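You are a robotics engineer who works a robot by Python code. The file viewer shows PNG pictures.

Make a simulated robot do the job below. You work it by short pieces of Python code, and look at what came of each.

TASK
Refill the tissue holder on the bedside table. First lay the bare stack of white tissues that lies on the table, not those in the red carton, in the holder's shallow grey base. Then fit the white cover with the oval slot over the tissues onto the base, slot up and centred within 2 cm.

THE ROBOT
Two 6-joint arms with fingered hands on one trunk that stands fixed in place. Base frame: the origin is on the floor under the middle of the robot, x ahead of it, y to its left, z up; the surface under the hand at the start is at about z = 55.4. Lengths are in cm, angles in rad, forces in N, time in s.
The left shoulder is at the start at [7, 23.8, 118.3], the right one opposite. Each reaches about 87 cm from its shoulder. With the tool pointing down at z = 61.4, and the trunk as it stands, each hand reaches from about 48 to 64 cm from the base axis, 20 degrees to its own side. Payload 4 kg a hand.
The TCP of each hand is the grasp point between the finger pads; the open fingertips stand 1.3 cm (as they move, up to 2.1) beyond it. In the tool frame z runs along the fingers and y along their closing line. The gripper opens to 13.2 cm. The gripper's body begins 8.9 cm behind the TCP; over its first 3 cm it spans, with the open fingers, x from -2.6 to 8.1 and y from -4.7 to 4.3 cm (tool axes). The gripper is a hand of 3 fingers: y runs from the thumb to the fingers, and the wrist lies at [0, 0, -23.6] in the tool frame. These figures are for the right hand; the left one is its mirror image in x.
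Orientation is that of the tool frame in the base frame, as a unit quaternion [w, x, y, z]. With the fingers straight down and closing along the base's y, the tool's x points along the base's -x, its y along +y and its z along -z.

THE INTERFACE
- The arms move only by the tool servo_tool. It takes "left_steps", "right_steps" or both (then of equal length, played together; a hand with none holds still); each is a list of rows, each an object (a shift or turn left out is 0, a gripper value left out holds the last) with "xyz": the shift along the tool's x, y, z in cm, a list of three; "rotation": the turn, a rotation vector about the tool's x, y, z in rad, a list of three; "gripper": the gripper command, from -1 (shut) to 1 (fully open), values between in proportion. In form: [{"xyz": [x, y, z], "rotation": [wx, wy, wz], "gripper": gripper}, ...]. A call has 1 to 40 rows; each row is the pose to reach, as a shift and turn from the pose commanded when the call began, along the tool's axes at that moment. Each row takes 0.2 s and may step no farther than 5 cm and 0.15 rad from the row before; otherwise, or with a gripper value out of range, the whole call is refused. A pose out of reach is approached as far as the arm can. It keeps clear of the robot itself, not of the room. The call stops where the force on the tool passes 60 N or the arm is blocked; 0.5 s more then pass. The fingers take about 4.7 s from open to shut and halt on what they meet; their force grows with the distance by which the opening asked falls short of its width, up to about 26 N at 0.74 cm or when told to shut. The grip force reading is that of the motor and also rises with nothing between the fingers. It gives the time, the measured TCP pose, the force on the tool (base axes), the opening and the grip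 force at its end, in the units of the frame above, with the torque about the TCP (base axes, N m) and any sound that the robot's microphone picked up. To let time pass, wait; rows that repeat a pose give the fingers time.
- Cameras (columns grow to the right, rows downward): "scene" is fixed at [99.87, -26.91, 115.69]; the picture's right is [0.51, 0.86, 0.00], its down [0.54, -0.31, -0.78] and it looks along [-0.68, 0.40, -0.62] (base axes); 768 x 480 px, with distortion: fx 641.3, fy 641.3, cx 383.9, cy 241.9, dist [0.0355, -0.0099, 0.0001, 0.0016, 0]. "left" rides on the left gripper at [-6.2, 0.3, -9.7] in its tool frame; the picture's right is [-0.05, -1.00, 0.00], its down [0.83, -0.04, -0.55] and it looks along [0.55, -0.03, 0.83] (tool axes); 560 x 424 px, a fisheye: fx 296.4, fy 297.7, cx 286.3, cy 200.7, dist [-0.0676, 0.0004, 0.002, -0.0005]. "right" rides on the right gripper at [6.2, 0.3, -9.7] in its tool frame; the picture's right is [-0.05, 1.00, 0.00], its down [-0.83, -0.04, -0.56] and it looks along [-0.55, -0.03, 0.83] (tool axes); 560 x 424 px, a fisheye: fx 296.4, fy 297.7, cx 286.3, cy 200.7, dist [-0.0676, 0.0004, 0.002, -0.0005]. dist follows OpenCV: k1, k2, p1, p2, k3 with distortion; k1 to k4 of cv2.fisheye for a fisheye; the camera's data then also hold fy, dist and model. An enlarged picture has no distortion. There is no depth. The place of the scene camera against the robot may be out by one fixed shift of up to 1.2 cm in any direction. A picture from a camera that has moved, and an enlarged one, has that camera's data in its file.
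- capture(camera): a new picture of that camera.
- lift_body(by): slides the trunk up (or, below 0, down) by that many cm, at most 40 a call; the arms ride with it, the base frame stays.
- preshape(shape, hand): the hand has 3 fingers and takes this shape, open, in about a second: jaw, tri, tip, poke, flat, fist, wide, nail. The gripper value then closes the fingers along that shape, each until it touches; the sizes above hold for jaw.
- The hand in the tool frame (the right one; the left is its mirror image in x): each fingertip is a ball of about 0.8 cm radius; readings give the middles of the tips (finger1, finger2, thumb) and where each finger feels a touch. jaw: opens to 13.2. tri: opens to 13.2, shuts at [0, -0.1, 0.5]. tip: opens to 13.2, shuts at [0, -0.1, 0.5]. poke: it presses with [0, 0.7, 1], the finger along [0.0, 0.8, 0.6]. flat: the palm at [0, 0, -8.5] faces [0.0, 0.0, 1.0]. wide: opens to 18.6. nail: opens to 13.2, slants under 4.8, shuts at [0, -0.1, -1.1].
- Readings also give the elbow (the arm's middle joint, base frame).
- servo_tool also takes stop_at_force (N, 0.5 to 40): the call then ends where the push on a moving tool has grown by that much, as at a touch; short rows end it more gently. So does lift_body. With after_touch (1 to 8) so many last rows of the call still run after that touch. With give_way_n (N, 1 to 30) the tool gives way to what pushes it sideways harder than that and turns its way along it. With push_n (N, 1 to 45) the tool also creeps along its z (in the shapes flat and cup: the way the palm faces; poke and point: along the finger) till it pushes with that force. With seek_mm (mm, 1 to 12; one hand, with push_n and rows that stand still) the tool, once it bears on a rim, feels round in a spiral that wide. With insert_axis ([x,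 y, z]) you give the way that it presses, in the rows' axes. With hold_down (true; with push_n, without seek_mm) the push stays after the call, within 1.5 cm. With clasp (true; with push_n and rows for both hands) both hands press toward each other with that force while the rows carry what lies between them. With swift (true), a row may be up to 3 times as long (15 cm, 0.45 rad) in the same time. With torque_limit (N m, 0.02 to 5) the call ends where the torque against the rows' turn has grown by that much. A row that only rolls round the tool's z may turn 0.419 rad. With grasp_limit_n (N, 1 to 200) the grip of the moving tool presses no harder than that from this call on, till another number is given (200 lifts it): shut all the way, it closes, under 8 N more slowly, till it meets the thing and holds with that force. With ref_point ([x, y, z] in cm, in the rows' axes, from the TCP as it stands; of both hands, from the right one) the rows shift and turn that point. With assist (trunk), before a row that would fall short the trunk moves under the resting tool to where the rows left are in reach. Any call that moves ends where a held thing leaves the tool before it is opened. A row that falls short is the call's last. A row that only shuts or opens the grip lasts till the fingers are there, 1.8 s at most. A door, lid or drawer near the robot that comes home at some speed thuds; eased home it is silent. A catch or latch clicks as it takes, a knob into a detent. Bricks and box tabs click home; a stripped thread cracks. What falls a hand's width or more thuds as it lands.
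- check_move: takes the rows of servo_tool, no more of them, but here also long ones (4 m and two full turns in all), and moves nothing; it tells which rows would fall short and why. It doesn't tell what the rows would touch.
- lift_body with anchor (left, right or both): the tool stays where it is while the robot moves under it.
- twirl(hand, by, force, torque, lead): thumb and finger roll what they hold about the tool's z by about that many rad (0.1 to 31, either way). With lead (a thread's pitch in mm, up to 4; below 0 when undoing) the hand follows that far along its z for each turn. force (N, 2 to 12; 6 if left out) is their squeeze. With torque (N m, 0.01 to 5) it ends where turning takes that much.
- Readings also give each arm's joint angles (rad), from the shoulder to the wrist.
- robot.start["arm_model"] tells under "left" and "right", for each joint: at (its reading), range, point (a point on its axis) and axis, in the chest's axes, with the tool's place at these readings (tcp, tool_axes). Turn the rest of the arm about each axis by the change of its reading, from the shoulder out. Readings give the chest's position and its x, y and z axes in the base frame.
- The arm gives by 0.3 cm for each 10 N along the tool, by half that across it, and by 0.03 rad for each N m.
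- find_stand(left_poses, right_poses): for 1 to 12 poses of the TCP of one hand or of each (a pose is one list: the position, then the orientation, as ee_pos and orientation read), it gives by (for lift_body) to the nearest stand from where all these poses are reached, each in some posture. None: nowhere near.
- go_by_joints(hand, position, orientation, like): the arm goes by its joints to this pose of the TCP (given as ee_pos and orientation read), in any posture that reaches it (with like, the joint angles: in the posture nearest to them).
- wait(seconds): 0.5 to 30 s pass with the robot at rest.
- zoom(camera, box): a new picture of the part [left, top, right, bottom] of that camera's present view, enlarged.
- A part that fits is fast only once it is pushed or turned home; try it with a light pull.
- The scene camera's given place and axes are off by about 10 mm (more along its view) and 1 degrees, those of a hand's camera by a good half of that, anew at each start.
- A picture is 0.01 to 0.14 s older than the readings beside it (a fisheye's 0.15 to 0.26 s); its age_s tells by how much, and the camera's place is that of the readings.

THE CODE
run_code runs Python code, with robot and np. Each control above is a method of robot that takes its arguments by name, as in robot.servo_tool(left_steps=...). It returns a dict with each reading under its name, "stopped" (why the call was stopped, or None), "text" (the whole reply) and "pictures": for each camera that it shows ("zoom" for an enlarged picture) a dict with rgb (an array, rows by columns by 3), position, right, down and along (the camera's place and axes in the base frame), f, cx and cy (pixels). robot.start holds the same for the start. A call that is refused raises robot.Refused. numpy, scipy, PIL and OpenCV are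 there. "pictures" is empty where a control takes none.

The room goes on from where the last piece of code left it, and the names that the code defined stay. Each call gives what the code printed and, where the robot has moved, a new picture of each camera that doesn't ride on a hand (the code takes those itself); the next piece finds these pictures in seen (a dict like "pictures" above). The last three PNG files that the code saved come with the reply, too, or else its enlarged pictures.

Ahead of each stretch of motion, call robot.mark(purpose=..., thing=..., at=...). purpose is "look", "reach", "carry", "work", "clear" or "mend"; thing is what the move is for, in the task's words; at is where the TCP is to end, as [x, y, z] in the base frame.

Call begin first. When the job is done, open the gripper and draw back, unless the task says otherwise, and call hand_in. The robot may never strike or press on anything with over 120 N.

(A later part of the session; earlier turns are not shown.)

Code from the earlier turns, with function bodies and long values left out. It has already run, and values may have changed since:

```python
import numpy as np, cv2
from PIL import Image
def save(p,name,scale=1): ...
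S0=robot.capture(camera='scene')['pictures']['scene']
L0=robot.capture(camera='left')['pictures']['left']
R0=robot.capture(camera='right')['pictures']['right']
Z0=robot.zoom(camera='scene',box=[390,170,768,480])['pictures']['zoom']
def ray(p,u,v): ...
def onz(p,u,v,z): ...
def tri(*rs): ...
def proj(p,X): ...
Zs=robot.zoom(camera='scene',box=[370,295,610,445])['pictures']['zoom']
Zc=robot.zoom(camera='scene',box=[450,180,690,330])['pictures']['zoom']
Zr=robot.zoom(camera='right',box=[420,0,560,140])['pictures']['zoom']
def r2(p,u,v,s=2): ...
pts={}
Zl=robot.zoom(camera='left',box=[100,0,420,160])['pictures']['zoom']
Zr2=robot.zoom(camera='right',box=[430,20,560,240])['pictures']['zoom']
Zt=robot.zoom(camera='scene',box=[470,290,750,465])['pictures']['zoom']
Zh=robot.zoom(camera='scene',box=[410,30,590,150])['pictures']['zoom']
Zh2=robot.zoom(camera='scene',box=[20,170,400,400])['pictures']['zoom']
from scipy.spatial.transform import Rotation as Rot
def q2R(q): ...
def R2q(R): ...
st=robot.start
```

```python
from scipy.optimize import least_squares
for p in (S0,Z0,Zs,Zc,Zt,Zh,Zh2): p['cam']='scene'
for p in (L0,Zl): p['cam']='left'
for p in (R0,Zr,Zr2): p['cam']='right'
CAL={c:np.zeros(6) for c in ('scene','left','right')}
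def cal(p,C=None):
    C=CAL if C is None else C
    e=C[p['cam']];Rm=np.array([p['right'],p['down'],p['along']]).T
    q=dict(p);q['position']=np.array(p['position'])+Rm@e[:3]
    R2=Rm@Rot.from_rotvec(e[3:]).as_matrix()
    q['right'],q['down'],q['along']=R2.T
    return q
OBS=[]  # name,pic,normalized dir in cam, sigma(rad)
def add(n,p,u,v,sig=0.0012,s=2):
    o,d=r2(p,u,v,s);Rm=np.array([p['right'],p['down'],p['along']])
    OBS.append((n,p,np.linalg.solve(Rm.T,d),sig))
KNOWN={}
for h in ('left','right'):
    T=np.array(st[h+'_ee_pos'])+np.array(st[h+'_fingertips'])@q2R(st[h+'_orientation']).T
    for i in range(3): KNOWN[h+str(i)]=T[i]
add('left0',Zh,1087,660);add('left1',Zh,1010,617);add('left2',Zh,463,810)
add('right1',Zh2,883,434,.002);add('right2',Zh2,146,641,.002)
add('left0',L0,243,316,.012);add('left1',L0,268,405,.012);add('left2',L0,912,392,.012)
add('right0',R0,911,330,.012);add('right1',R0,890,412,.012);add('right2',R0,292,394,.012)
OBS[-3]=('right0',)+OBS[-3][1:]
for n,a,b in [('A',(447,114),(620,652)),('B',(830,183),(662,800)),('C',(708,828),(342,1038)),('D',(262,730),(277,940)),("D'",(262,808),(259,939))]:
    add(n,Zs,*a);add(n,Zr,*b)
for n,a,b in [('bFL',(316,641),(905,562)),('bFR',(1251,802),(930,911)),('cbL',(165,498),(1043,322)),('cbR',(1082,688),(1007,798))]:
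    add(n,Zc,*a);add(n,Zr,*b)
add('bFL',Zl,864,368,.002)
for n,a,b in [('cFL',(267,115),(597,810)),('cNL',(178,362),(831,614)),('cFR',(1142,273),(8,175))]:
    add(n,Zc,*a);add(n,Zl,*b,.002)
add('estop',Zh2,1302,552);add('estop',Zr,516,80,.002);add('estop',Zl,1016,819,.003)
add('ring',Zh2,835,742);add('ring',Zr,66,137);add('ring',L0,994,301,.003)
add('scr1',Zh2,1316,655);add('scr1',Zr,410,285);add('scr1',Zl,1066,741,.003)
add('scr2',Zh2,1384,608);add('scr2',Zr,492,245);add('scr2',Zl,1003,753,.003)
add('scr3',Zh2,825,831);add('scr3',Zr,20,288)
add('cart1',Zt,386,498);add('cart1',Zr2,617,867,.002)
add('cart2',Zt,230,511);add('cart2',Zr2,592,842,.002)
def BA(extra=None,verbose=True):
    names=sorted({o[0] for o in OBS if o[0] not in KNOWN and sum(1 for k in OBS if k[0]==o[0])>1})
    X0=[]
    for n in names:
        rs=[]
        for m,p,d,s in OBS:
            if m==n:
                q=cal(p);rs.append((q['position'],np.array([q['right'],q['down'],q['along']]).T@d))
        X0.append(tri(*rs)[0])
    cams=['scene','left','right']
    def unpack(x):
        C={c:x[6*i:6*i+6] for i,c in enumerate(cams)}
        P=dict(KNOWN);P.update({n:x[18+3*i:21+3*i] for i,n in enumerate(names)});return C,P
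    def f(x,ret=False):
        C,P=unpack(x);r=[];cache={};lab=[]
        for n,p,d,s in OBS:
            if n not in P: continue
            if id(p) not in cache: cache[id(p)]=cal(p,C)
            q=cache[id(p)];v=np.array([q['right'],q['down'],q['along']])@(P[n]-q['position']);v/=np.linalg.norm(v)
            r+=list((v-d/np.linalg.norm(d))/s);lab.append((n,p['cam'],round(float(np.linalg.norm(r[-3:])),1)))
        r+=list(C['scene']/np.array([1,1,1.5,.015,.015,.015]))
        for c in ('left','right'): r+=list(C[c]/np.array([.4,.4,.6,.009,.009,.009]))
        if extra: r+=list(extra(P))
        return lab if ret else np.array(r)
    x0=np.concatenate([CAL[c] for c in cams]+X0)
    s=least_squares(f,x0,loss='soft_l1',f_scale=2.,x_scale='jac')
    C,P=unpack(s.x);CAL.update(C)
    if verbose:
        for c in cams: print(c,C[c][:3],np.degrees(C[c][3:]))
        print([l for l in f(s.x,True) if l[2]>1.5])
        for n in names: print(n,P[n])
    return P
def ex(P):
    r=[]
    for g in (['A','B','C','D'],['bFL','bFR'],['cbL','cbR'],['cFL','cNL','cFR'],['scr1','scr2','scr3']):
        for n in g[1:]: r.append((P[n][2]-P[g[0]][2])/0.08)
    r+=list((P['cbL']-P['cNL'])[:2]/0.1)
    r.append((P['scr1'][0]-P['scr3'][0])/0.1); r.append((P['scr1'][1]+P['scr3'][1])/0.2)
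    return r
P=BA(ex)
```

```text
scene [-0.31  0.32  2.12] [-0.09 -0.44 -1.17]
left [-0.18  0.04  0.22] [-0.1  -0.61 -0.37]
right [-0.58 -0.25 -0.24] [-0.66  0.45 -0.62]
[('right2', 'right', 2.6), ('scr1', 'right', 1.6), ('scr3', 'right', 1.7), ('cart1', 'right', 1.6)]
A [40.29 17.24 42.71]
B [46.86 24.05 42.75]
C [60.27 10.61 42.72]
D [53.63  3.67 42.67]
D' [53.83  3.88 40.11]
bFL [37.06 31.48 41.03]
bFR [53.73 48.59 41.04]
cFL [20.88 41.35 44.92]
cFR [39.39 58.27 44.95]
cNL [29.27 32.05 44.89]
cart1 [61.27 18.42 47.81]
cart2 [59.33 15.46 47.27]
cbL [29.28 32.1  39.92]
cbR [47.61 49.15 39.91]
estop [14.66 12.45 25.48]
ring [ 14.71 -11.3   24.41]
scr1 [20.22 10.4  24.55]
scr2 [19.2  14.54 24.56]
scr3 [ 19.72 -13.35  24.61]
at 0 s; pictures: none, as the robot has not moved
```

```python
ang=np.radians(45.)
V=np.array([np.cos(ang),np.sin(ang),0]);U=np.array([np.sin(ang),-np.cos(ang),0])
def uv(X): X=np.array(X);return np.array([X@U,X@V,X[...,2]]).T
def xyz(u,v,z): return U*u+V*v+np.array([0,0,z])
def oz(p,u,v,z,s=2):
    o,d=r2(cal(p),u,v,s);return uv(o+d*(z-o[2])/d[2])
for n in P: print(n,uv(P[n]))
for z in (44,45,46,47,48,49):
    print(z,'left side',oz(Zs,852,270,z),oz(Zs,728,955,z),'|',oz(Zr,600,893,z),oz(Zr,400,1027,z))
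    print(z,'far side',oz(Zs,985,215,z),oz(Zt,1230,391,z),'|',oz(Zr,668,893,z),oz(Zr,734,1115,z))
print('table edge',oz(Zs,612,5,39.9),oz(Zs,398,845,39.9),oz(Zr,1030,333,39.9),oz(Zl,1115,303,39.9))
print('wall',oz(Zc,1508,436,39.9),oz(Zt,1275,395,39.9))
print('base near',oz(Zr,718,1037,41.04),oz(Zs,850,220,41.04),oz(Zl,1118,105,41.04),oz(Zl,648,2,41.04))
print('bed',[oz(Zs,*a,55.4) for a in [(0,822),(390,897),(540,955)]])
def ortho(p,z,u0=-22,u1=48,v0=30,v1=85,res=20):
    us=np.arange(u0,u1,1/res);vs=np.arange(v1,v0,-1/res)
    UU,VV=np.meshgrid(us,vs)
    X=UU.reshape(-1,1)*U+VV.reshape(-1,1)*V+np.array([0,0,z])
    q=cal(p)
    if q.get('dist') is None:
        c=(X-q['position'])@np.array([q['right'],q['down'],q['along']]).T
        m=np.stack([q['cx']+q['f']*c[:,0]/c[:,2],q['cy']+q.get('fy',q['f'])*c[:,1]/c[:,2]],1);m[c[:,2]<=0]=-10
    else: m=proj(q,X)
    m=m.reshape(UU.shape+(2,)).astype(np.float32)
    im=cv2.remap(np.asarray(p['rgb']).astype(np.uint8),m[...,0],m[...,1],cv2.INTER_CUBIC)
    for u in range(int(np.ceil(u0/5)*5),int(u1),5):
        x=int((u-u0)*res);cv2.line(im,(x,0),(x,12),(255,255,0),1);cv2.putText(im,str(u),(x+2,24),0,.45,(255,255,0),1)
        for v in range(int(np.ceil(v0/5)*5),int(v1),5):
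            y=int((v1-v)*res);cv2.drawMarker(im,(x,y),(0,255,255),cv2.MARKER_CROSS,7)
    for v in range(int(np.ceil(v0/5)*5),int(v1),5):
        y=int((v1-v)*res);cv2.putText(im,str(v),(2,y+4),0,.45,(255,255,0),1)
    return im
Image.fromarray(ortho(Z0,46.5,res=14)).save('o1.png');Image.fromarray(ortho(Zr2,46.5,res=14)).save('o2.png')
```

```text
left0 [-12.09  50.22  64.66]
left1 [-13.74  48.51  64.59]
left2 [-2.37 38.83 64.56]
right0 [49.18 26.07 76.69]
right1 [50.84 27.8  76.74]
right2 [60.5  16.45 76.74]
A [16.3  40.68 42.71]
B [16.13 50.14 42.75]
C [35.11 50.12 42.72]
D [35.33 40.52 42.67]
D' [35.32 40.8  40.11]
bFL [ 3.94 48.46 41.03]
bFR [ 3.63 72.35 41.04]
cFL [-14.48  44.01  44.92]
cFR [-13.35  69.06  44.95]
cNL [-1.97 43.36 44.89]
cart1 [30.3  56.35 47.81]
cart2 [31.01 52.88 47.27]
cbL [-1.99 43.4  39.92]
cbR [-1.09 68.42 39.91]
estop [ 1.56 19.17 25.48]
ring [18.39  2.41 24.41]
scr1 [ 6.94 21.65 24.55]
scr2 [ 3.29 23.86 24.56]
scr3 [23.39  4.51 24.61]
44 left side [20.01 50.91 44.  ] [39.   50.94 44.  ] | [20.75 52.16 44.  ] [32.42 51.45 44.  ]
44 far side [17.37 53.69 44.  ] [17.03 77.62 44.  ] | [17.84 55.3  44.  ] [17.44 77.2  44.  ]
45 left side [20.98 50.91 45.  ] [39.7  50.94 45.  ] | [21.44 51.34 45.  ] [32.84 50.65 45.  ]
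45 far side [18.39 53.65 45.  ] [18.05 77.24 45.  ] | [18.6  54.41 45.  ] [18.21 75.81 45.  ]
46 left side [21.95 50.91 46.  ] [40.4  50.94 46.  ] | [22.13 50.53 46.  ] [33.26 49.85 46.  ]
46 far side [19.4  53.61 46.  ] [19.07 76.85 46.  ] | [19.36 53.53 46.  ] [18.98 74.41 46.  ]
47 left side [22.93 50.91 47.  ] [41.11 50.94 47.  ] | [22.82 49.71 47.  ] [33.69 49.05 47.  ]
47 far side [20.41 53.57 47.  ] [20.08 76.47 47.  ] | [20.12 52.64 47.  ] [19.75 73.01 47.  ]
48 left side [23.9  50.91 48.  ] [41.81 50.94 48.  ] | [23.52 48.89 48.  ] [34.11 48.25 48.  ]
48 far side [21.42 53.54 48.  ] [21.1  76.09 48.  ] | [20.88 51.75 48.  ] [20.52 71.62 48.  ]
49 left side [24.88 50.91 49.  ] [42.51 50.94 49.  ] | [24.21 48.08 49.  ] [34.53 47.45 49.  ]
49 far side [22.43 53.5  49.  ] [22.12 75.71 49.  ] | [21.64 50.86 49.  ] [21.29 70.22 49.  ]
table edge [ 8.31 43.61 39.9 ] [35.37 43.76 39.9 ] [-1.63 43.41 39.9 ] [12.04 43.71 39.9 ]
wall [-15.73  80.39  39.9 ] [12.67 80.36 39.9 ]
base near [14.96 72.41 41.04] [15.48 50.65 41.04] [13.47 48.26 41.04] [ 3.77 59.82 41.04]
bed [array([47.85, 38.68, 55.4 ]), array([47.47, 45.34, 55.4 ]), array([47.87, 47.96, 55.4 ])]
at 0 s; pictures: o1.png, o2.png
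```

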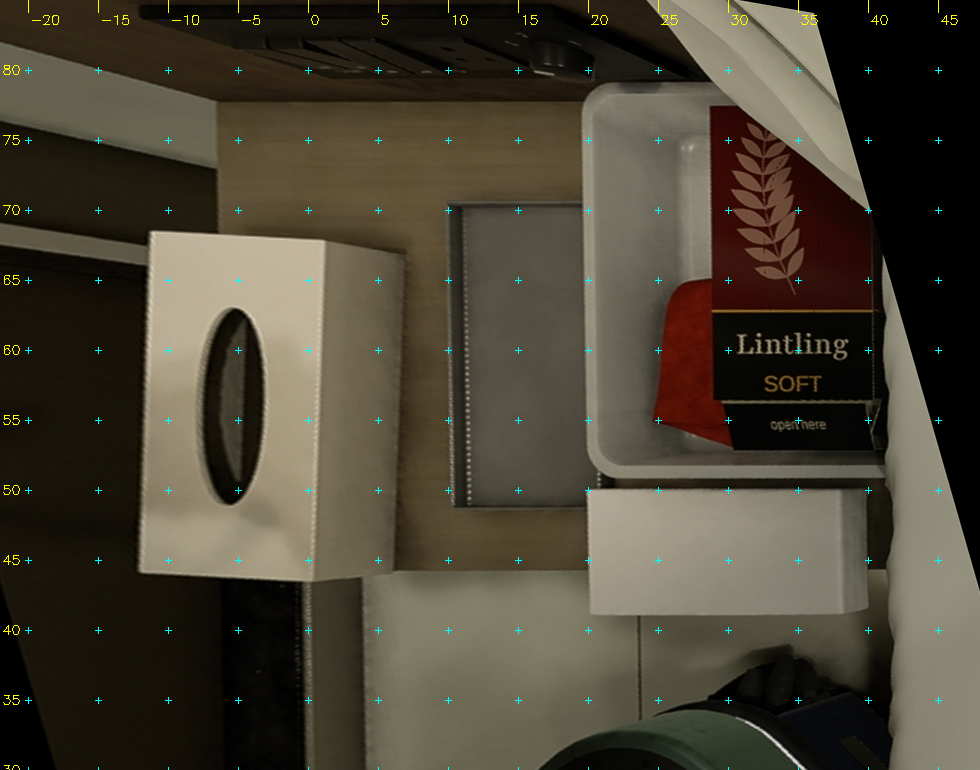

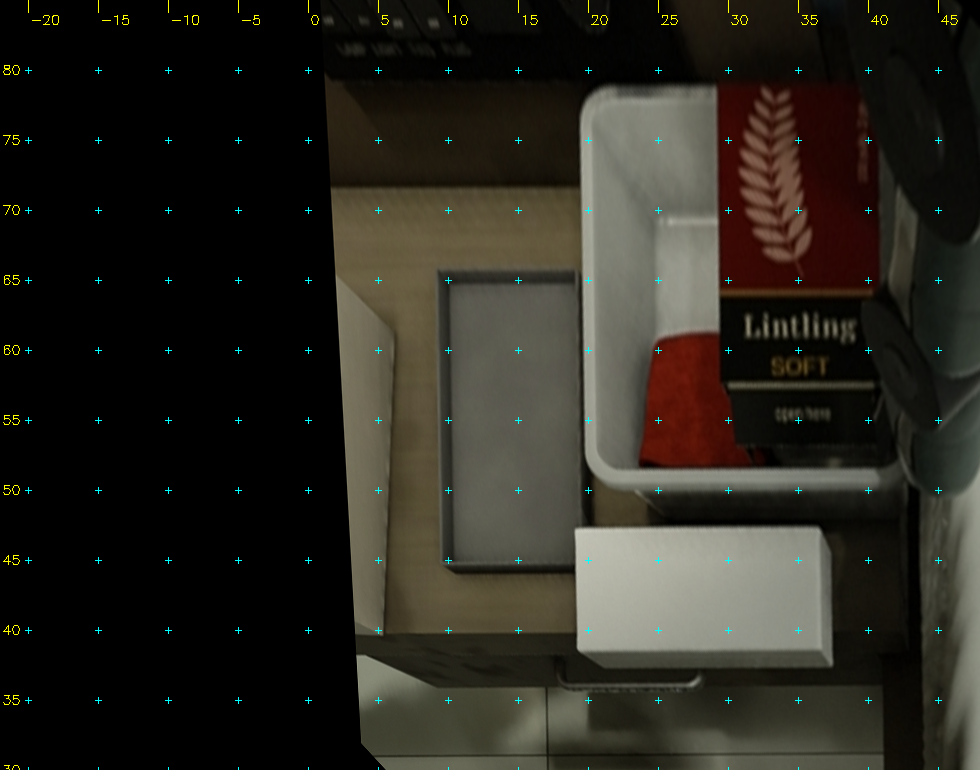

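```python
AM=robot.start['arm_model']['left']
def fk(q,chest):
    R=np.eye(3);t=np.zeros(3);pts=[]
    for i in range(7):
        a=np.array(AM['axis'][i]);p=np.array(AM['point'][i]);pts.append(R@p+t+chest)
        if np.linalg.norm(a)<.5: continue
        Ri=Rot.from_rotvec(a/np.linalg.norm(a)*(q[i]-AM['at'][i])).as_matrix()
        t=R@(p-Ri@p)+t;R=R@Ri
    return R@np.array(AM['tcp'])+t+chest,R@np.array(AM['tool_axes']).T,np.array(pts)
def ik(pos,R,chest,q0):
    def f(q):
        p,Rr,_=fk(q,chest);return np.r_[p-pos,30*Rot.from_matrix(Rr@R.T).as_rotvec(),q[2]]
    s=least_squares(f,q0);return s.x,np.linalg.norm(s.fun)
RD=np.diag([-1.,1,-1])
def ori(yaw_deg,tilt_deg=0):
    # tilt about tool y: positive points the fingers toward tool +x
    return Rot.from_euler('z',yaw_deg,degrees=True).as_matrix()@RD@Rot.from_euler('y',tilt_deg,degrees=True).as_matrix()
print(uv(ori(135,20).T))
print('door',oz(S0,345,225,0,1),oz(S0,475,247,0,1))
for dz in (-12,-17,-22,-28):
    ch=np.array([0.3,0.06,118.23+dz]);q=np.array(AM['at']);print('dz',dz)
    p0=np.array(st['left_ee_pos']);p1=xyz(16,45.4,53)
    for s in np.linspace(0,1,11):
        q,e=ik(p0+(p1-p0)*s,ori(-225*s,20*s),ch,q)
        if s in (0,.5,1): print('  way',s,q,round(e,2))
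    for n,p,R in [('grasp',xyz(19.3,45.4,43),ori(135,20)),('lift',xyz(16,44,51),ori(150,20)),('mid',xyz(12,48,51),ori(190,20)),('place',xyz(9.5,54,43.5),ori(225,20)),('cover',xyz(-7.7,56.2,43),ori(223,0)),('cov up',xyz(0,58,52),ori(225,0)),('cplace',xyz(9.5,60.4,43),ori(225,0))]:
        q,e=ik(p,R,ch,q);print('  ',n,q,round(e,2),'elbow',uv(fk(q,ch)[2][3]))
poses=[list(map(float,p))+R2q(R) for p,R in [(xyz(19.3,45.4,43),ori(135,20)),(xyz(9.5,54,43.5),ori(225,20)),(xyz(-7.7,56.2,42),ori(223,0)),(xyz(9.5,60.4,42),ori(225,0))]]
print(robot.find_stand(left_poses=poses)['text'])
```

```text
[[ 0.94 -0.    0.34]
 [-0.   -1.    0.  ]
 [ 0.34 -0.   -0.94]]
door [-54.68   0.33   0.  ] [-55.27  38.91   0.  ]
dz -12
  way 0.0 [-0.75  1.57 -0.    2.37  0.99 -1.11  2.52] 1.64
  way 0.5 [-1.25  3.07 -0.    2.16  0.49 -0.39  2.22] 0.0
  way 1.0 [-1.46  3.04 -0.    1.82 -0.63 -0.44  1.3 ] 0.0
   grasp [-1.78  3.13  0.    1.39 -0.75 -0.37  1.53] 0.0 elbow [ 9.76 43.78 96.81]
   lift [-1.53  3.14 -0.    1.83 -0.34 -0.55  1.36] 0.0 elbow [ 10.9   44.6  104.66]
   mid [-1.53  3.13 -0.    1.85  0.1  -0.59  1.64] 0.0 elbow [ 10.71  44.78 104.53]
   place [-1.76  3.09  0.    1.44  0.62 -0.39  1.69] 0.0 elbow [ 8.92 44.8  97.36]
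   cover [-1.77  2.59 -0.    1.39 -1.66 -0.11  3.44] 0.0 elbow [-5.24 52.21 97.96]
   cov up [-1.45  2.62  0.    1.59 -0.59  0.11  2.42] 0.0 elbow [ -3.33  52.87 106.71]
   cplace [-1.84  2.91  0.    0.95  0.18  0.36  1.97] 0.0 elbow [ 3.66 47.73 95.07]
dz -17
  way 0.0 [-0.57  1.57  0.    2.45  1.12 -1.29  2.53] 3.47
  way 0.5 [-1.08  3.06  0.    2.27  0.6  -0.35  2.09] 0.0
  way 1.0 [-1.3   3.02  0.    1.96 -0.63 -0.42  1.28] 0.0
   grasp [-1.62  3.13  0.    1.59 -0.69 -0.39  1.46] 0.0 elbow [10.51 44.61 96.87]
   lift [-1.37  3.14 -0.    1.98 -0.34 -0.54  1.36] 0.0 elbow [ 10.79  44.52 104.67]
   mid [-1.38  3.13  0.    2.01  0.1  -0.59  1.64] 0.0 elbow [ 10.57  44.76 104.55]
   place [-1.6   3.08  0.    1.63  0.59 -0.42  1.72] 0.0 elbow [ 9.42 45.72 97.39]
   cover [-1.58  2.48 -0.    1.58 -0.27 -0.01  1.92] 0.0 elbow [-7.9  53.61 98.2 ]
   cov up [-1.27  2.53  0.    1.72 -1.06  0.2   2.82] 0.0 elbow [ -6.34  53.14 106.28]
   cplace [-1.65  2.88 -0.    1.19  0.07  0.31  2.02] 0.0 elbow [ 3.92 49.37 95.8 ]
dz -22
  way 0.0 [-0.37  1.57  0.    2.51  1.28 -1.45  2.54] 4.71
  way 0.5 [-0.9   3.04  0.    2.37  0.82 -0.3   1.86] 0.0
  way 1.0 [-1.14  3.   -0.    2.08 -0.64 -0.37  1.28] 0.0
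   grasp [-1.46  3.13 -0.    1.75 -0.68 -0.4   1.44] 0.0 elbow [10.68 44.87 96.88]
   lift [-1.21  3.14 -0.    2.11 -0.36 -0.51  1.38] 0.0 elbow [ 10.1   43.86 104.77]
   mid [-1.22  3.12 -0.    2.14  0.11 -0.56  1.62] 0.0 elbow [  9.83  44.16 104.67]
   place [-1.45  3.07 -0.    1.79  0.59 -0.43  1.71] 0.0 elbow [ 9.31 46.11 97.39]
   cover [-1.37  2.34 -0.    1.74  1.4  -0.15  0.13] 0.0 elbow [-12.29  53.95  97.9 ]
   cov up [-1.08  2.43 -0.    1.84  1.92 -0.33 -0.23] 0.0 elbow [-10.27  52.73 105.13]
   cplace [-1.49  2.84 -0.    1.37  3.05 -0.29 -1.  ] 0.0 elbow [ 3.31 50.25 96.  ]
dz -28
  way 0.0 [-0.09  1.57  0.    2.55  1.51 -1.63  2.55] 5.41
  way 0.5 [ 0.06  0.12  0.    2.45 -0.06 -2.44 -0.44] 0.0
  way 1.0 [ 0.02  0.17 -0.    2.2   0.44 -1.92 -2.12] 0.0
   grasp [-0.03  0.02 -0.    1.92  0.26 -1.63 -2.3 ] 0.0 elbow [-10.73  23.64  58.18]
   lift [-0.08  0.01 -0.    2.24  0.18 -1.85 -2.01] 0.0 elbow [-11.58  22.27  58.11]
   mid [-0.11  0.02 -0.    2.27 -0.04 -1.82 -1.41] 0.0 elbow [-12.61  21.94  58.12]
   place [-0.05  0.09 -0.    1.96 -0.16 -1.66 -0.8 ] 0.0 elbow [-12.83  24.7   58.25]
   cover [-0.37  1.04  0.    1.9   0.97 -1.38 -0.53] 0.0 elbow [-33.44  39.33  74.18]
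   cov up [ 0.03  0.83  0.    1.94  0.88 -1.85 -0.5 ] 0.0 elbow [-25.97  41.16  68.85]
   cplace [ 0.27  0.34 -0.    1.53  0.34 -1.81 -0.8 ] 0.0 elbow [-11.63  37.23  62.04]
by: -30.0
at 0 s; pictures: scene
```

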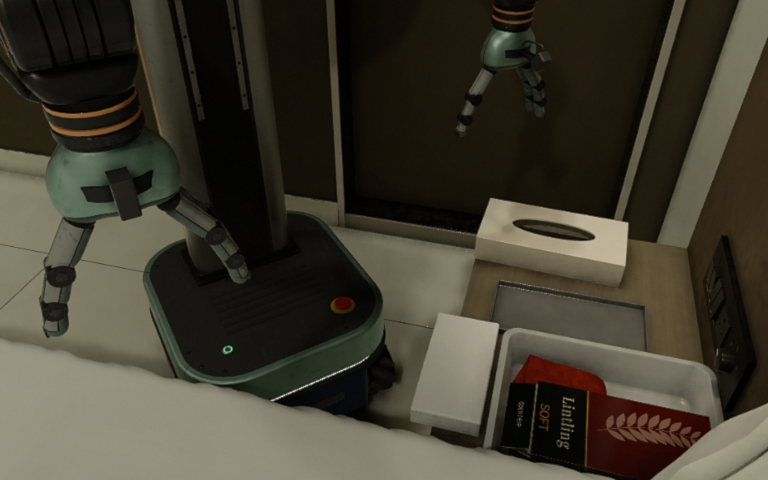

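```python
rg=np.array(AM['range']);rg[2]=[-1e-3,1e-3]
def ik(pos,R,chest,q0):
    def f(q):
        p,Rr,_=fk(q,chest);return np.r_[p-pos,30*Rot.from_matrix(Rr@R.T).as_rotvec(),q[2]]
    s=least_squares(f,np.clip(q0,rg[:,0]+1e-4,rg[:,1]-1e-4),bounds=(rg[:,0],rg[:,1]));return s.x,np.linalg.norm(s.fun)
for dz in (0,-10,-14,-18,-24):
    ch=np.array([0.3,0.06,118.23+dz]);q=np.array([0,.1,0,1.5,.3,-1.3,-2.2]);print('dz',dz)
    for n,p,R in [('hi',xyz(13,45.4,64),ori(135,20)),('pre',xyz(16,45.4,52),ori(135,20)),('grasp',xyz(19.3,45.4,43),ori(135,20)),('lift',xyz(16,44,51),ori(150,20)),('mid',xyz(12,48,51),ori(190,20)),('place',xyz(9.5,54,43.5),ori(225,20)),('cover',xyz(-7.7,56.2,42),ori(223,0)),('cov up',xyz(0,58,52),ori(225,0)),('cplace',xyz(9.5,60.4,42),ori(225,0))]:
        q,e=ik(p,R,ch,q);print('  ',n,q,round(e,2),'elbow',fk(q,ch)[2][3])
```

```text
dz 0
   hi [-0.2   0.18  0.    1.84  0.42 -1.39 -2.32] 0.0 elbow [ 3.91 29.66 86.82]
   pre [-0.06  0.06 -0.    1.33  0.36 -1.05 -2.49] 0.0 elbow [ 8.38 25.82 86.2 ]
   grasp [ 0.25  0.01  0.    0.61  0.42 -0.65 -2.67] 0.0 elbow [18.05 23.97 88.03]
   lift [-0.11  0.    0.    1.36  0.21 -0.95 -2.19] 0.0 elbow [ 6.48 23.81 86.11]
   mid [-0.14  0.01  0.    1.39 -0.07 -0.9  -1.36] 0.0 elbow [ 5.54 23.98 86.15]
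   place [ 0.19  0.03  0.    0.72 -0.33 -0.69 -0.55] 0.0 elbow [16.13 24.85 87.42]
   cover [ 0.2   0.36 -0.    0.51  0.5  -0.8  -1.26] 0.0 elbow [16.15 35.   89.53]
   cov up [ 0.09  0.36  0.    1.11  0.38 -1.23 -0.95] 0.0 elbow [12.76 35.1  88.72]
   cplace [ 0.56  0.18 -0.    0.19  0.21 -0.71 -1.03] 4.32 elbow [26.55 29.37 93.27]
dz -10
   hi [-0.15  0.27 -0.    2.12  0.49 -1.66 -2.16] 0.0 elbow [ 5.38 32.33 77.32]
   pre [-0.13  0.09 -0.    1.73  0.34 -1.35 -2.37] 0.0 elbow [ 6.07 26.67 76.26]
   grasp [ 0.01  0.01  0.    1.3   0.29 -1.07 -2.46] 0.0 elbow [10.34 24.05 76.27]
   lift [-0.19  0.    0.    1.76  0.18 -1.27 -2.12] 0.0 elbow [ 3.88 23.84 76.27]
   mid [-0.22  0.01  0.    1.79 -0.05 -1.22 -1.38] 0.0 elbow [ 2.94 24.08 76.38]
   place [-0.03  0.05  0.    1.35 -0.22 -1.09 -0.7 ] 0.0 elbow [ 9.3  25.28 76.22]
   cover [-0.12  0.5   0.    1.26  0.54 -1.18 -0.98] 0.0 elbow [ 6.72 39.14 80.03]
   cov up [-0.02  0.49 -0.    1.52  0.49 -1.52 -0.81] 0.0 elbow [ 9.7  38.89 80.01]
   cplace [ 0.4   0.22 -0.    0.75  0.22 -1.17 -0.96] 0.0 elbow [22.03 30.62 80.62]
dz -14
   hi [-0.11  0.31 -0.    2.2   0.55 -1.77 -2.08] 0.0 elbow [ 6.91 33.63 73.66]
   pre [-0.13  0.1  -0.    1.85  0.34 -1.47 -2.32] 0.0 elbow [ 6.07 27.11 72.3 ]
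   grasp [-0.03  0.01 -0.    1.47  0.27 -1.2  -2.42] 0.0 elbow [ 9.12 24.1  72.17]
   lift [-0.2   0.   -0.    1.89  0.18 -1.39 -2.1 ] 0.0 elbow [ 3.75 23.85 72.28]
   mid [-0.23  0.01  0.    1.92 -0.05 -1.35 -1.39] 0.0 elbow [ 2.79 24.14 72.4 ]
   place [-0.06  0.05  0.    1.52 -0.2  -1.22 -0.73] 0.0 elbow [ 8.17 25.49 72.17]
   cover [-0.19  0.57 -0.    1.43  0.59 -1.27 -0.9 ] 0.0 elbow [ 5.11 41.19 77.32]
   cov up [-0.03  0.56  0.    1.65  0.56 -1.61 -0.75] 0.0 elbow [ 9.36 40.68 77.01]
   cplace [ 0.32  0.24  0.    1.    0.23 -1.34 -0.92] 0.0 elbow [19.74 31.36 75.69]
dz -18
   hi [-0.04  0.36 -0.    2.27  0.62 -1.87 -2.  ] 0.0 elbow [ 8.98 34.98 70.19]
   pre [-0.11  0.12  0.    1.96  0.36 -1.59 -2.27] 0.0 elbow [ 6.57 27.62 68.35]
   grasp [-0.05  0.01 -0.    1.62  0.26 -1.33 -2.39] 0.0 elbow [ 8.48 24.15 68.14]
   lift [-0.19  0.   -0.    2.01  0.18 -1.52 -2.08] 0.0 elbow [ 4.12 23.87 68.25]
   mid [-0.22  0.01  0.    2.04 -0.05 -1.48 -1.39] 0.0 elbow [ 3.15 24.21 68.35]
   place [-0.08  0.06 -0.    1.67 -0.19 -1.34 -0.75] 0.0 elbow [ 7.6  25.74 68.17]
   cover [-0.24  0.66  0.    1.58  0.66 -1.34 -0.81] 0.0 elbow [ 4.09 43.52 75.08]
   cov up [-0.03  0.63  0.    1.75  0.63 -1.69 -0.68] 0.0 elbow [ 9.39 42.59 74.3 ]
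   cplace [ 0.28  0.27 -0.    1.19  0.26 -1.48 -0.88] 0.0 elbow [18.5  32.16 71.4 ]
dz -24
   hi [ 0.09  0.44  0.    2.35  0.77 -2.01 -1.84] 0.23 elbow [12.75 37.49 65.75]
   pre [-0.06  0.15 -0.    2.11  0.39 -1.77 -2.2 ] 0.0 elbow [ 8.32 28.5  62.48]
   grasp [-0.05  0.01 -0.    1.81  0.26 -1.51 -2.34] 0.0 elbow [ 8.49 24.23 62.14]
   lift [-0.14  0.    0.    2.16  0.18 -1.71 -2.04] 0.0 elbow [ 5.73 23.91 62.14]
   mid [-0.17  0.02 -0.    2.19 -0.04 -1.68 -1.4 ] 0.0 elbow [ 4.75 24.33 62.2 ]
   place [-0.08  0.08  0.    1.85 -0.17 -1.53 -0.78] 0.0 elbow [ 7.7  26.19 62.21]
   cover [-0.3   0.84  0.    1.77  0.8  -1.4  -0.67] 0.0 elbow [ 3.56 47.58 72.96]
   cov up [-0.    0.75 -0.    1.88  0.77 -1.79 -0.57] 0.0 elbow [10.03 45.57 70.82]
   cplace [ 0.26  0.31  0.    1.4   0.3  -1.66 -0.84] 0.0 elbow [17.84 33.44 65.54]
at 0 s; pictures: none, as the robot has not moved
```

```python
LAST=dict(robot.start)
def pose(r=None):
    r=LAST if r is None else r
    return np.array(r['left_ee_pos'],float),q2R(r['left_orientation'])
def show(r):
    global LAST
    LAST=r;p,R=pose(r)
    print('stopped',r['stopped'],'t',r['time_s'],'uvz',uv(p),'\n axes',uv(R.T).round(3).tolist(),'\n F',r['left_wrist_force'],'T',r['left_ft_torque'],'w',r['left_width'],'gf',r['left_gripper_force'])
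    print(' tips',uv(p+np.array(r['left_fingertips'])@R.T).round(2).tolist(),'tool',r['left_fingertips'],'\n q',r['left_joint angles'])
    for k in r:
        if k not in robot.start: print(' ',k,r[k])
def rows_from(path,p0,R0):
    rows=[];prev=np.zeros(3)
    for p,R,g in path:
        rv=Rot.from_matrix(R0.T@R).as_rotvec();n=np.linalg.norm(rv)
        if n>1e-6:
            alt=rv/n*(n-2*np.pi)
            if np.linalg.norm(alt-prev)<np.linalg.norm(rv-prev): rv=alt
        prev=rv
        row={'xyz':[float(a) for a in R0.T@(p-p0)],'rotation':[float(a) for a in rv]}
        if g is not None: row['gripper']=float(g)
        rows.append(row)
    return rows
def gv(w,full=13.2): return float(np.clip(2*w/full-1,-1,1))
def snap(cam):
    p=robot.capture(camera=cam)['pictures'][cam];p['cam']=cam;return p
def zm(cam,box):
    p=robot.zoom(camera=cam,box=box)['pictures']['zoom'];p['cam']=cam;return p
def ease(n,a=0.2):
    t=(np.arange(n)+.5)/n;w=np.minimum(1,np.minimum(t,1-t)/a);return np.cumsum(w)/w.sum()
PRE=xyz(15.5,45.3,51.0)
robot.mark(purpose='reach',thing='bare stack of white tissues',at=[float(a) for a in xyz(18.8,45.3,42.8)])
r=robot.lift_body(by=-12);show(r);print(r['right_ee_pos'],r['right_wrist_force'])
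L1=snap('left');Zl1=zm('left',[100,0,420,160])
p0,R0_=pose()
path=[(p0+(PRE-p0)*s,ori(-225*s,20*s),1+(gv(11.0)-1)*s) for s in ease(34,.12)]
rows=rows_from(path,p0,R0_)
print(np.linalg.norm(np.diff([w['rotation'] for w in rows],axis=0),axis=1).max())
print(robot.check_move(left_steps=rows)['text'])
save(Zl1,'Zl1.png',2)
```

```text
stopped None t 2.0 uvz [-7.74 44.06 53.13] 
 axes [[-0.707, -0.707, 0.002], [-0.707, 0.707, -0.002], [0.0, -0.003, -1.0]] 
 F [0.0, -0.1, 0.0] T [-0.01, 0.04, 0.01] w 13.19 gf 0.1
 tips [[-12.16, 50.15, 52.72], [-13.81, 48.44, 52.66], [-2.44, 38.76, 52.66]] tool [[-1.18, 7.43, 0.39], [1.19, 7.39, 0.46], [0.0, -7.5, 0.49]] 
 q [-0.588, 0.74, 0.0, 2.084, 0.607, -1.388, 1.915]
[54.35, -23.79, 65.29] [-0.1, 0.2, 0.0]
0.1380362624789241
every row is in reach
left fingertips at the last pose, as now bent (base frame): [[37.2, 16.5, 50.1], [38.7, 14.9, 50.9], [48.5, 26.3, 50.7]]
at 2 s; pictures: scene, Zl1.png
```

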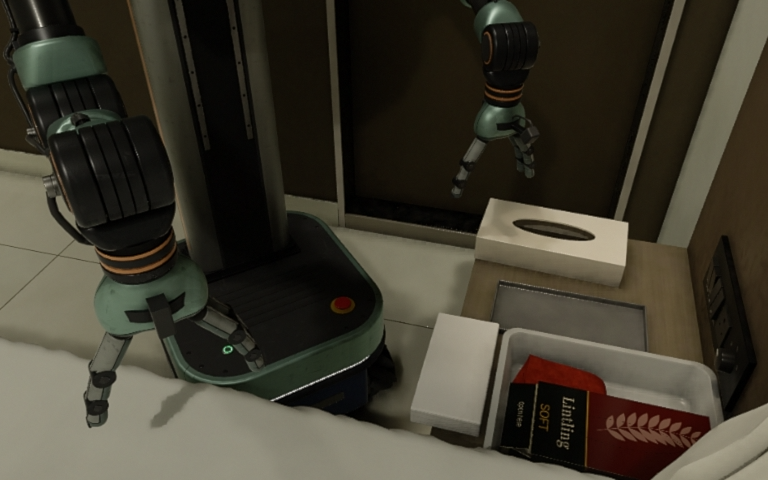

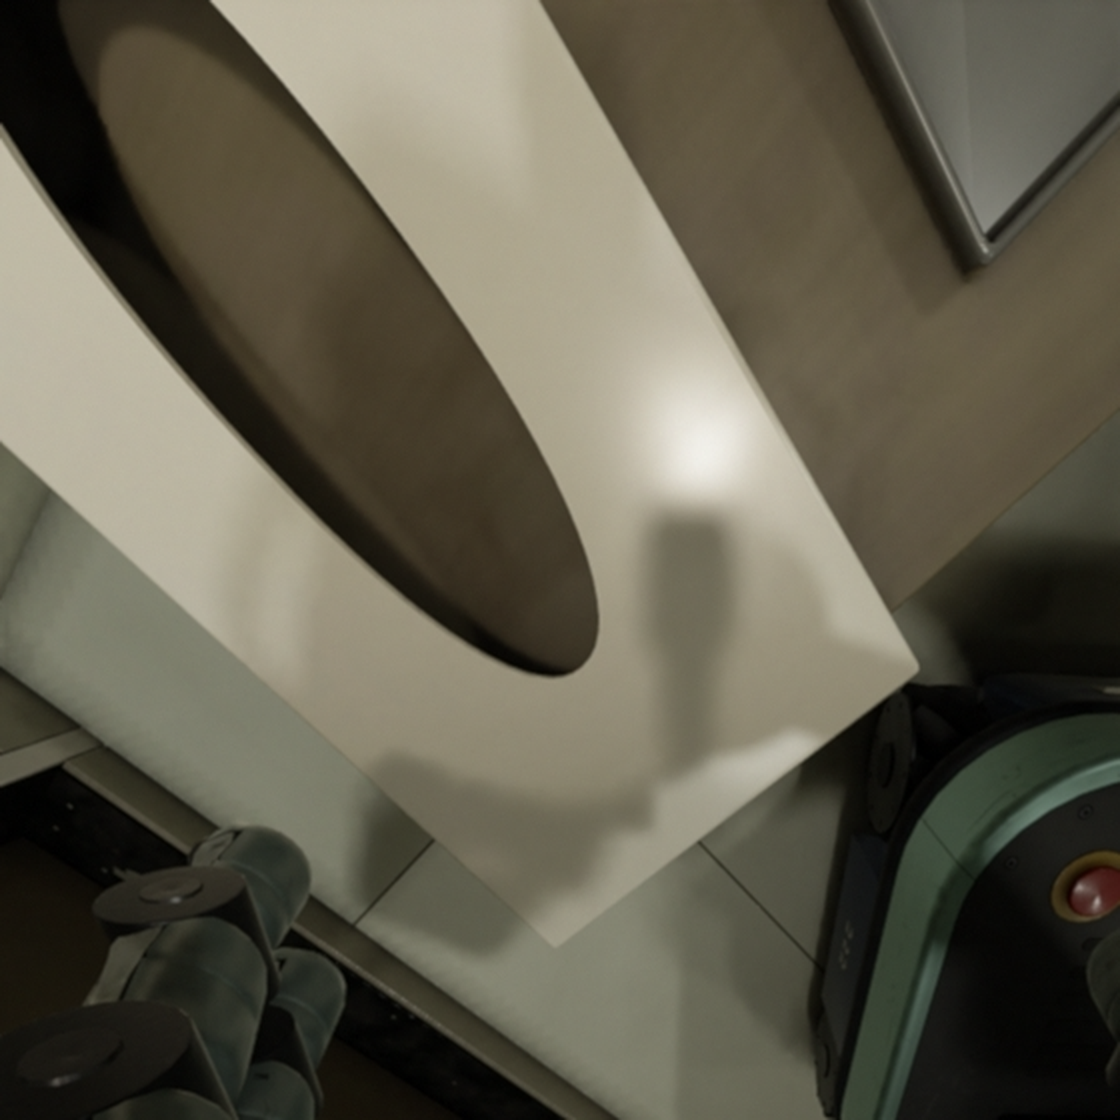

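```python
add('cFL',Zl1,556,948,.002);add('cNL',Zl1,920,668,.002);add('bFL',Zl1,985,266,.004)
add('scr1',Zl1,1086,812,.003);add('scr2',Zl1,1011,862,.003)
r=robot.servo_tool(left_steps=rows);show(r)
CMD=(PRE.copy(),ori(135,20))
L2=snap('left');Zl2=zm('left',[130,0,430,260]);Zs2=zm('scene',[390,240,630,390])
save(L2,'L2.png',2);save(Zl2,'Zl2.png',2);save(Zs2,'Zs2.png',2)
```

```text
stopped None t 9.7 uvz [15.49 45.3  51.04] 
 axes [[0.94, -0.0, 0.341], [-0.0, -1.0, -0.001], [0.341, 0.0, -0.94]] 
 F [0.4, 0.2, -0.7] T [-0.02, 0.02, 0.0] w 11.05 gf 0.0
 tips [[14.56, 38.96, 50.2], [16.8, 38.98, 50.99], [15.65, 51.72, 50.67]] tool [[-1.16, 6.34, 0.47], [1.21, 6.32, 0.49], [0.02, -6.42, 0.4]] 
 q [-0.141, 0.103, 0.0, 1.775, 0.344, -1.379, -2.349]
  left joints allow a turn about the tool's z of [0.524, -5.236]
at 10 s; pictures: scene, L2.png, Zl2.png, Zs2.png
```

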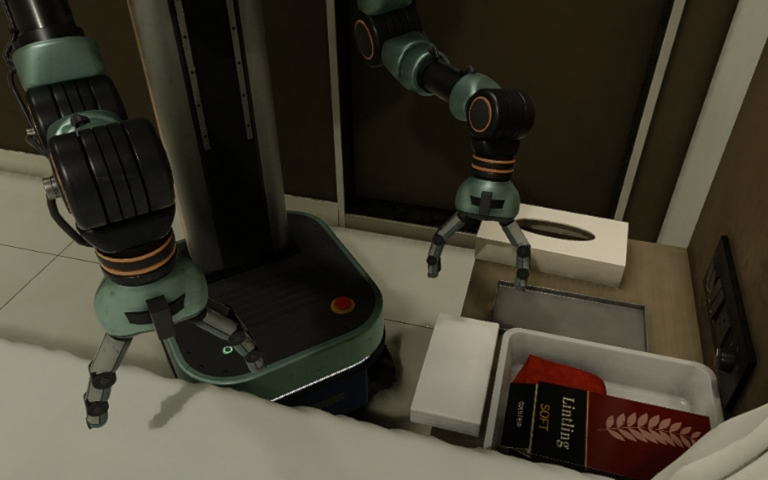

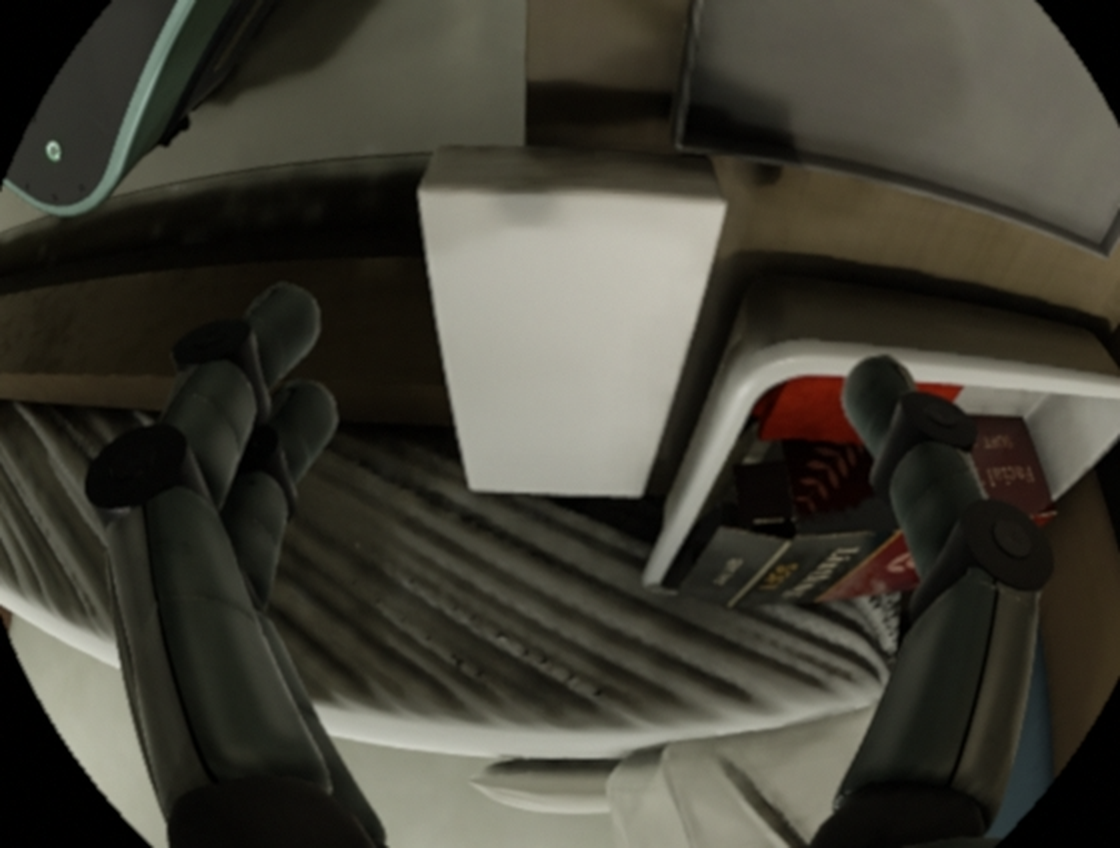

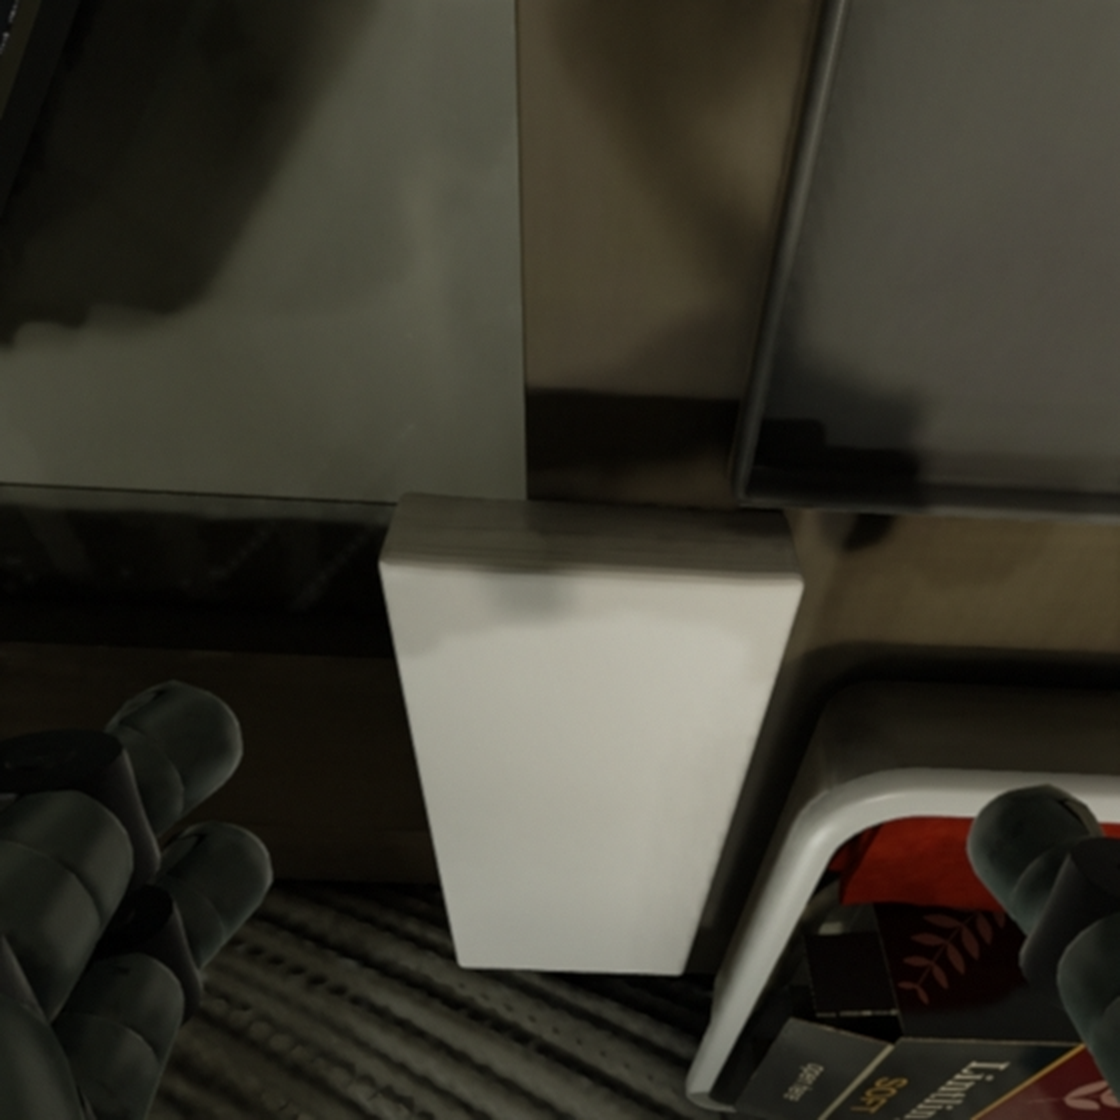

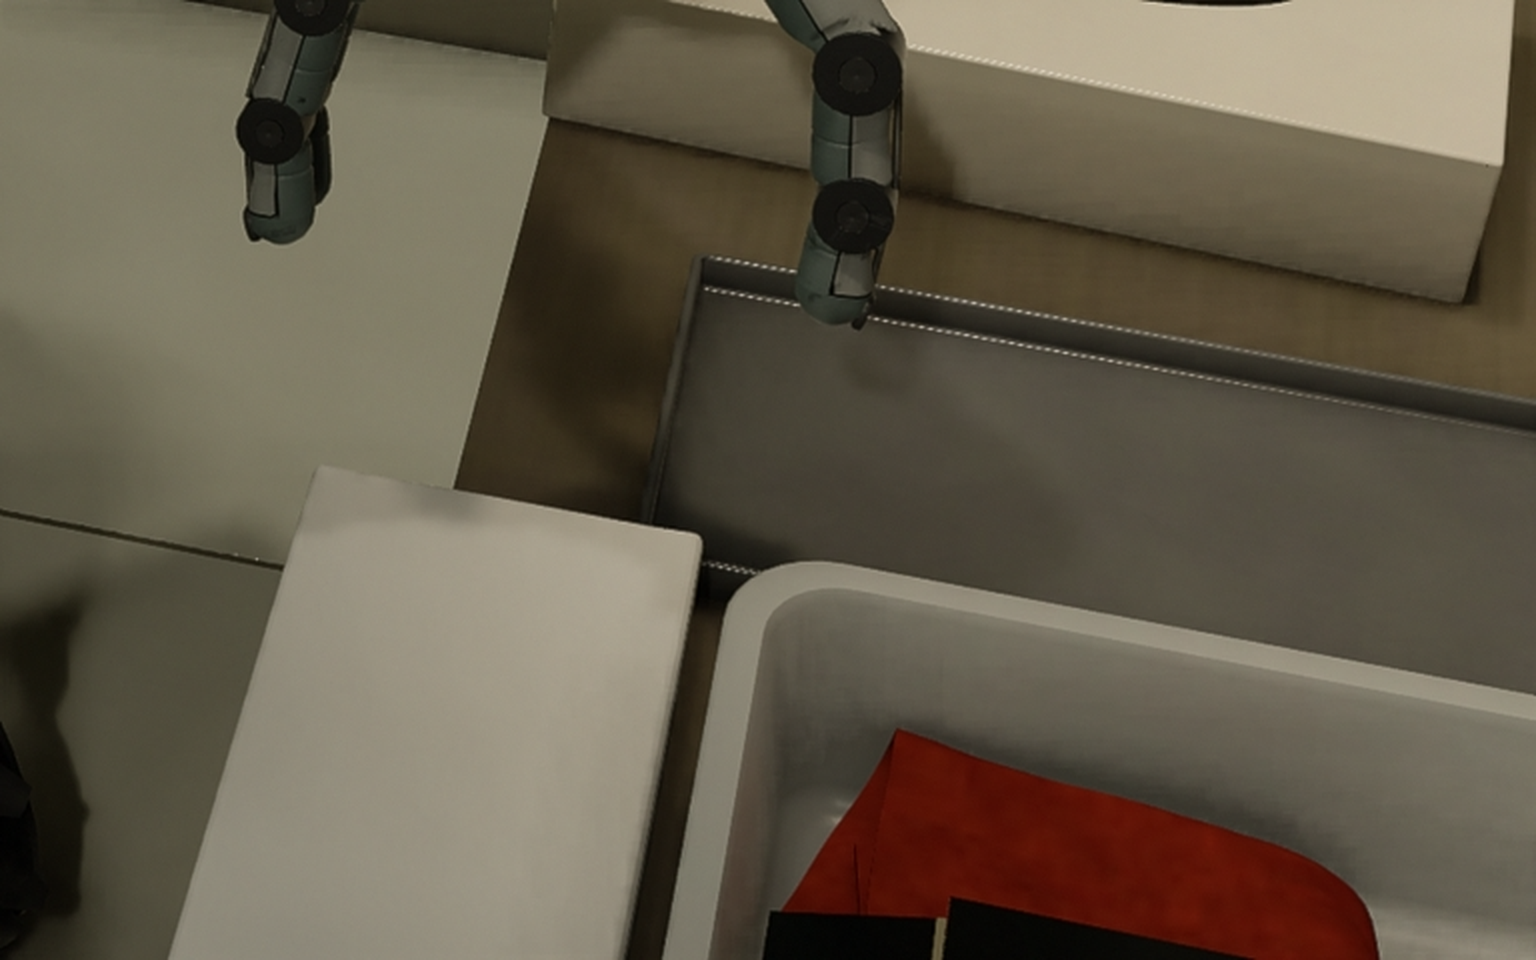

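```python
p,R=pose();T=p+np.array(LAST['left_fingertips'])@R.T
KNOWN['t2_1']=T[1];KNOWN['t2_2']=T[2]
print(proj(cal(Zs2),T)*2+.5)
print(proj(cal(Zl2),[P[n] for n in 'ABCD'])*2+.5)
add('t2_1',Zs2,281,211);add('t2_2',Zs2,832,290)
for n,a in zip('ABCD',[(378,563),(805,580),(683,975),(459,967)]): add(n,Zl2,*a,.003)
add('ring',L2,54,151,.004)
add('bNR',L2,1108,255,.004);add('bNR',Zr,718,1037)
def ex2(P): return ex(P)+[(P['bNR'][2]-P['bFR'][2])/.08]
P=BA(ex2,False);print(CAL)
for n in P:
    if n not in KNOWN: print(n,uv(P[n]))
print('bNL',oz(Zl2,735,505,P['bFL'][2]))
print('stack bottom',oz(Zl2,404,492,39.9),oz(Zs,262,810,39.9),oz(Zs,698,910,39.9))
for z in (45,45.5,46,46.5):
    print(z,'side',oz(Zs,852,270,z),'|',oz(Zl2,765,880,z),oz(Zl2,712,1020,z),' end',oz(Zs,985,215,z),oz(Zl2,950,768,z),' inner',oz(Zs,1000,243,z),oz(Zl2,950,818,z))
Image.fromarray(ortho(Zs,45.7,12,28,44,60,50)).save('o1.png');Image.fromarray(ortho(Zl2,45.7,12,28,44,60,50)).save('o2.png')
Zl2b=zm('left',[300,0,560,200]);save(Zl2b,'Zl2b.png',2)
```

```text
[[285.18 175.4 ]
 [267.82 210.05]
 [821.53 291.98]]
[[405.97 549.84]
 [828.15 568.95]
 [695.47 965.09]
 [470.82 955.59]]
{'scene': array([-0.55,  0.82,  2.68,  0.  , -0.01, -0.01]), 'left': array([-0.33, -0.04,  0.29, -0.  , -0.  ,  0.01]), 'right': array([-0.59, -0.07, -0.39, -0.  ,  0.  , -0.01])}
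A [16.35 40.3  43.01]
B [16.29 49.74 43.02]
C [35.23 49.62 43.03]
D [35.37 40.12 42.96]
D' [35.28 40.4  40.27]
bFL [ 4.19 48.1  41.35]
bFR [ 4.09 71.76 41.32]
bNR [15.32 71.69 41.3 ]
cFL [-14.03  43.85  45.21]
cFR [-12.7   68.47  45.22]
cNL [-1.74 43.13 45.2 ]
cart1 [30.45 55.9  47.94]
cart2 [31.13 52.46 47.41]
cbL [-1.8  43.14 40.27]
cbR [-0.63 67.89 40.24]
estop [ 1.73 18.95 26.26]
ring [18.36  2.15 25.42]
scr1 [ 5.18 21.27 23.08]
scr2 [ 1.53 23.55 23.09]
scr3 [22.19  3.62 23.16]
bNL [15.54 48.18 41.35]
stack bottom [16.41 40.32 39.9 ] [35.13 40.35 39.9 ] [35.1 49.7 39.9]
45 side [20.96 50.54 45.  ] | [25.24 50.64 45.  ] [35.57 50.81 45.  ]  end [18.4  53.27 45.  ] [20.04 54.1  45.  ]  inner [19.2  53.69 45.  ] [21.99 54.94 45.  ]
45.5 side [21.45 50.54 45.5 ] | [24.51 50.41 45.5 ] [34.44 50.57 45.5 ]  end [18.91 53.25 45.5 ] [19.52 53.74 45.5 ]  inner [19.7  53.67 45.5 ] [21.39 54.54 45.5 ]
46 side [21.95 50.54 46.  ] | [23.79 50.18 46.  ] [33.32 50.34 46.  ]  end [19.42 53.23 46.  ] [18.99 53.37 46.  ]  inner [20.21 53.65 46.  ] [20.79 54.15 46.  ]
46.5 side [22.44 50.54 46.5 ] | [23.06 49.95 46.5 ] [32.19 50.1  46.5 ]  end [19.93 53.22 46.5 ] [18.47 53.01 46.5 ]  inner [20.71 53.63 46.5 ] [20.19 53.75 46.5 ]
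at 10 s; pictures: o1.png, o2.png, Zl2b.png
```

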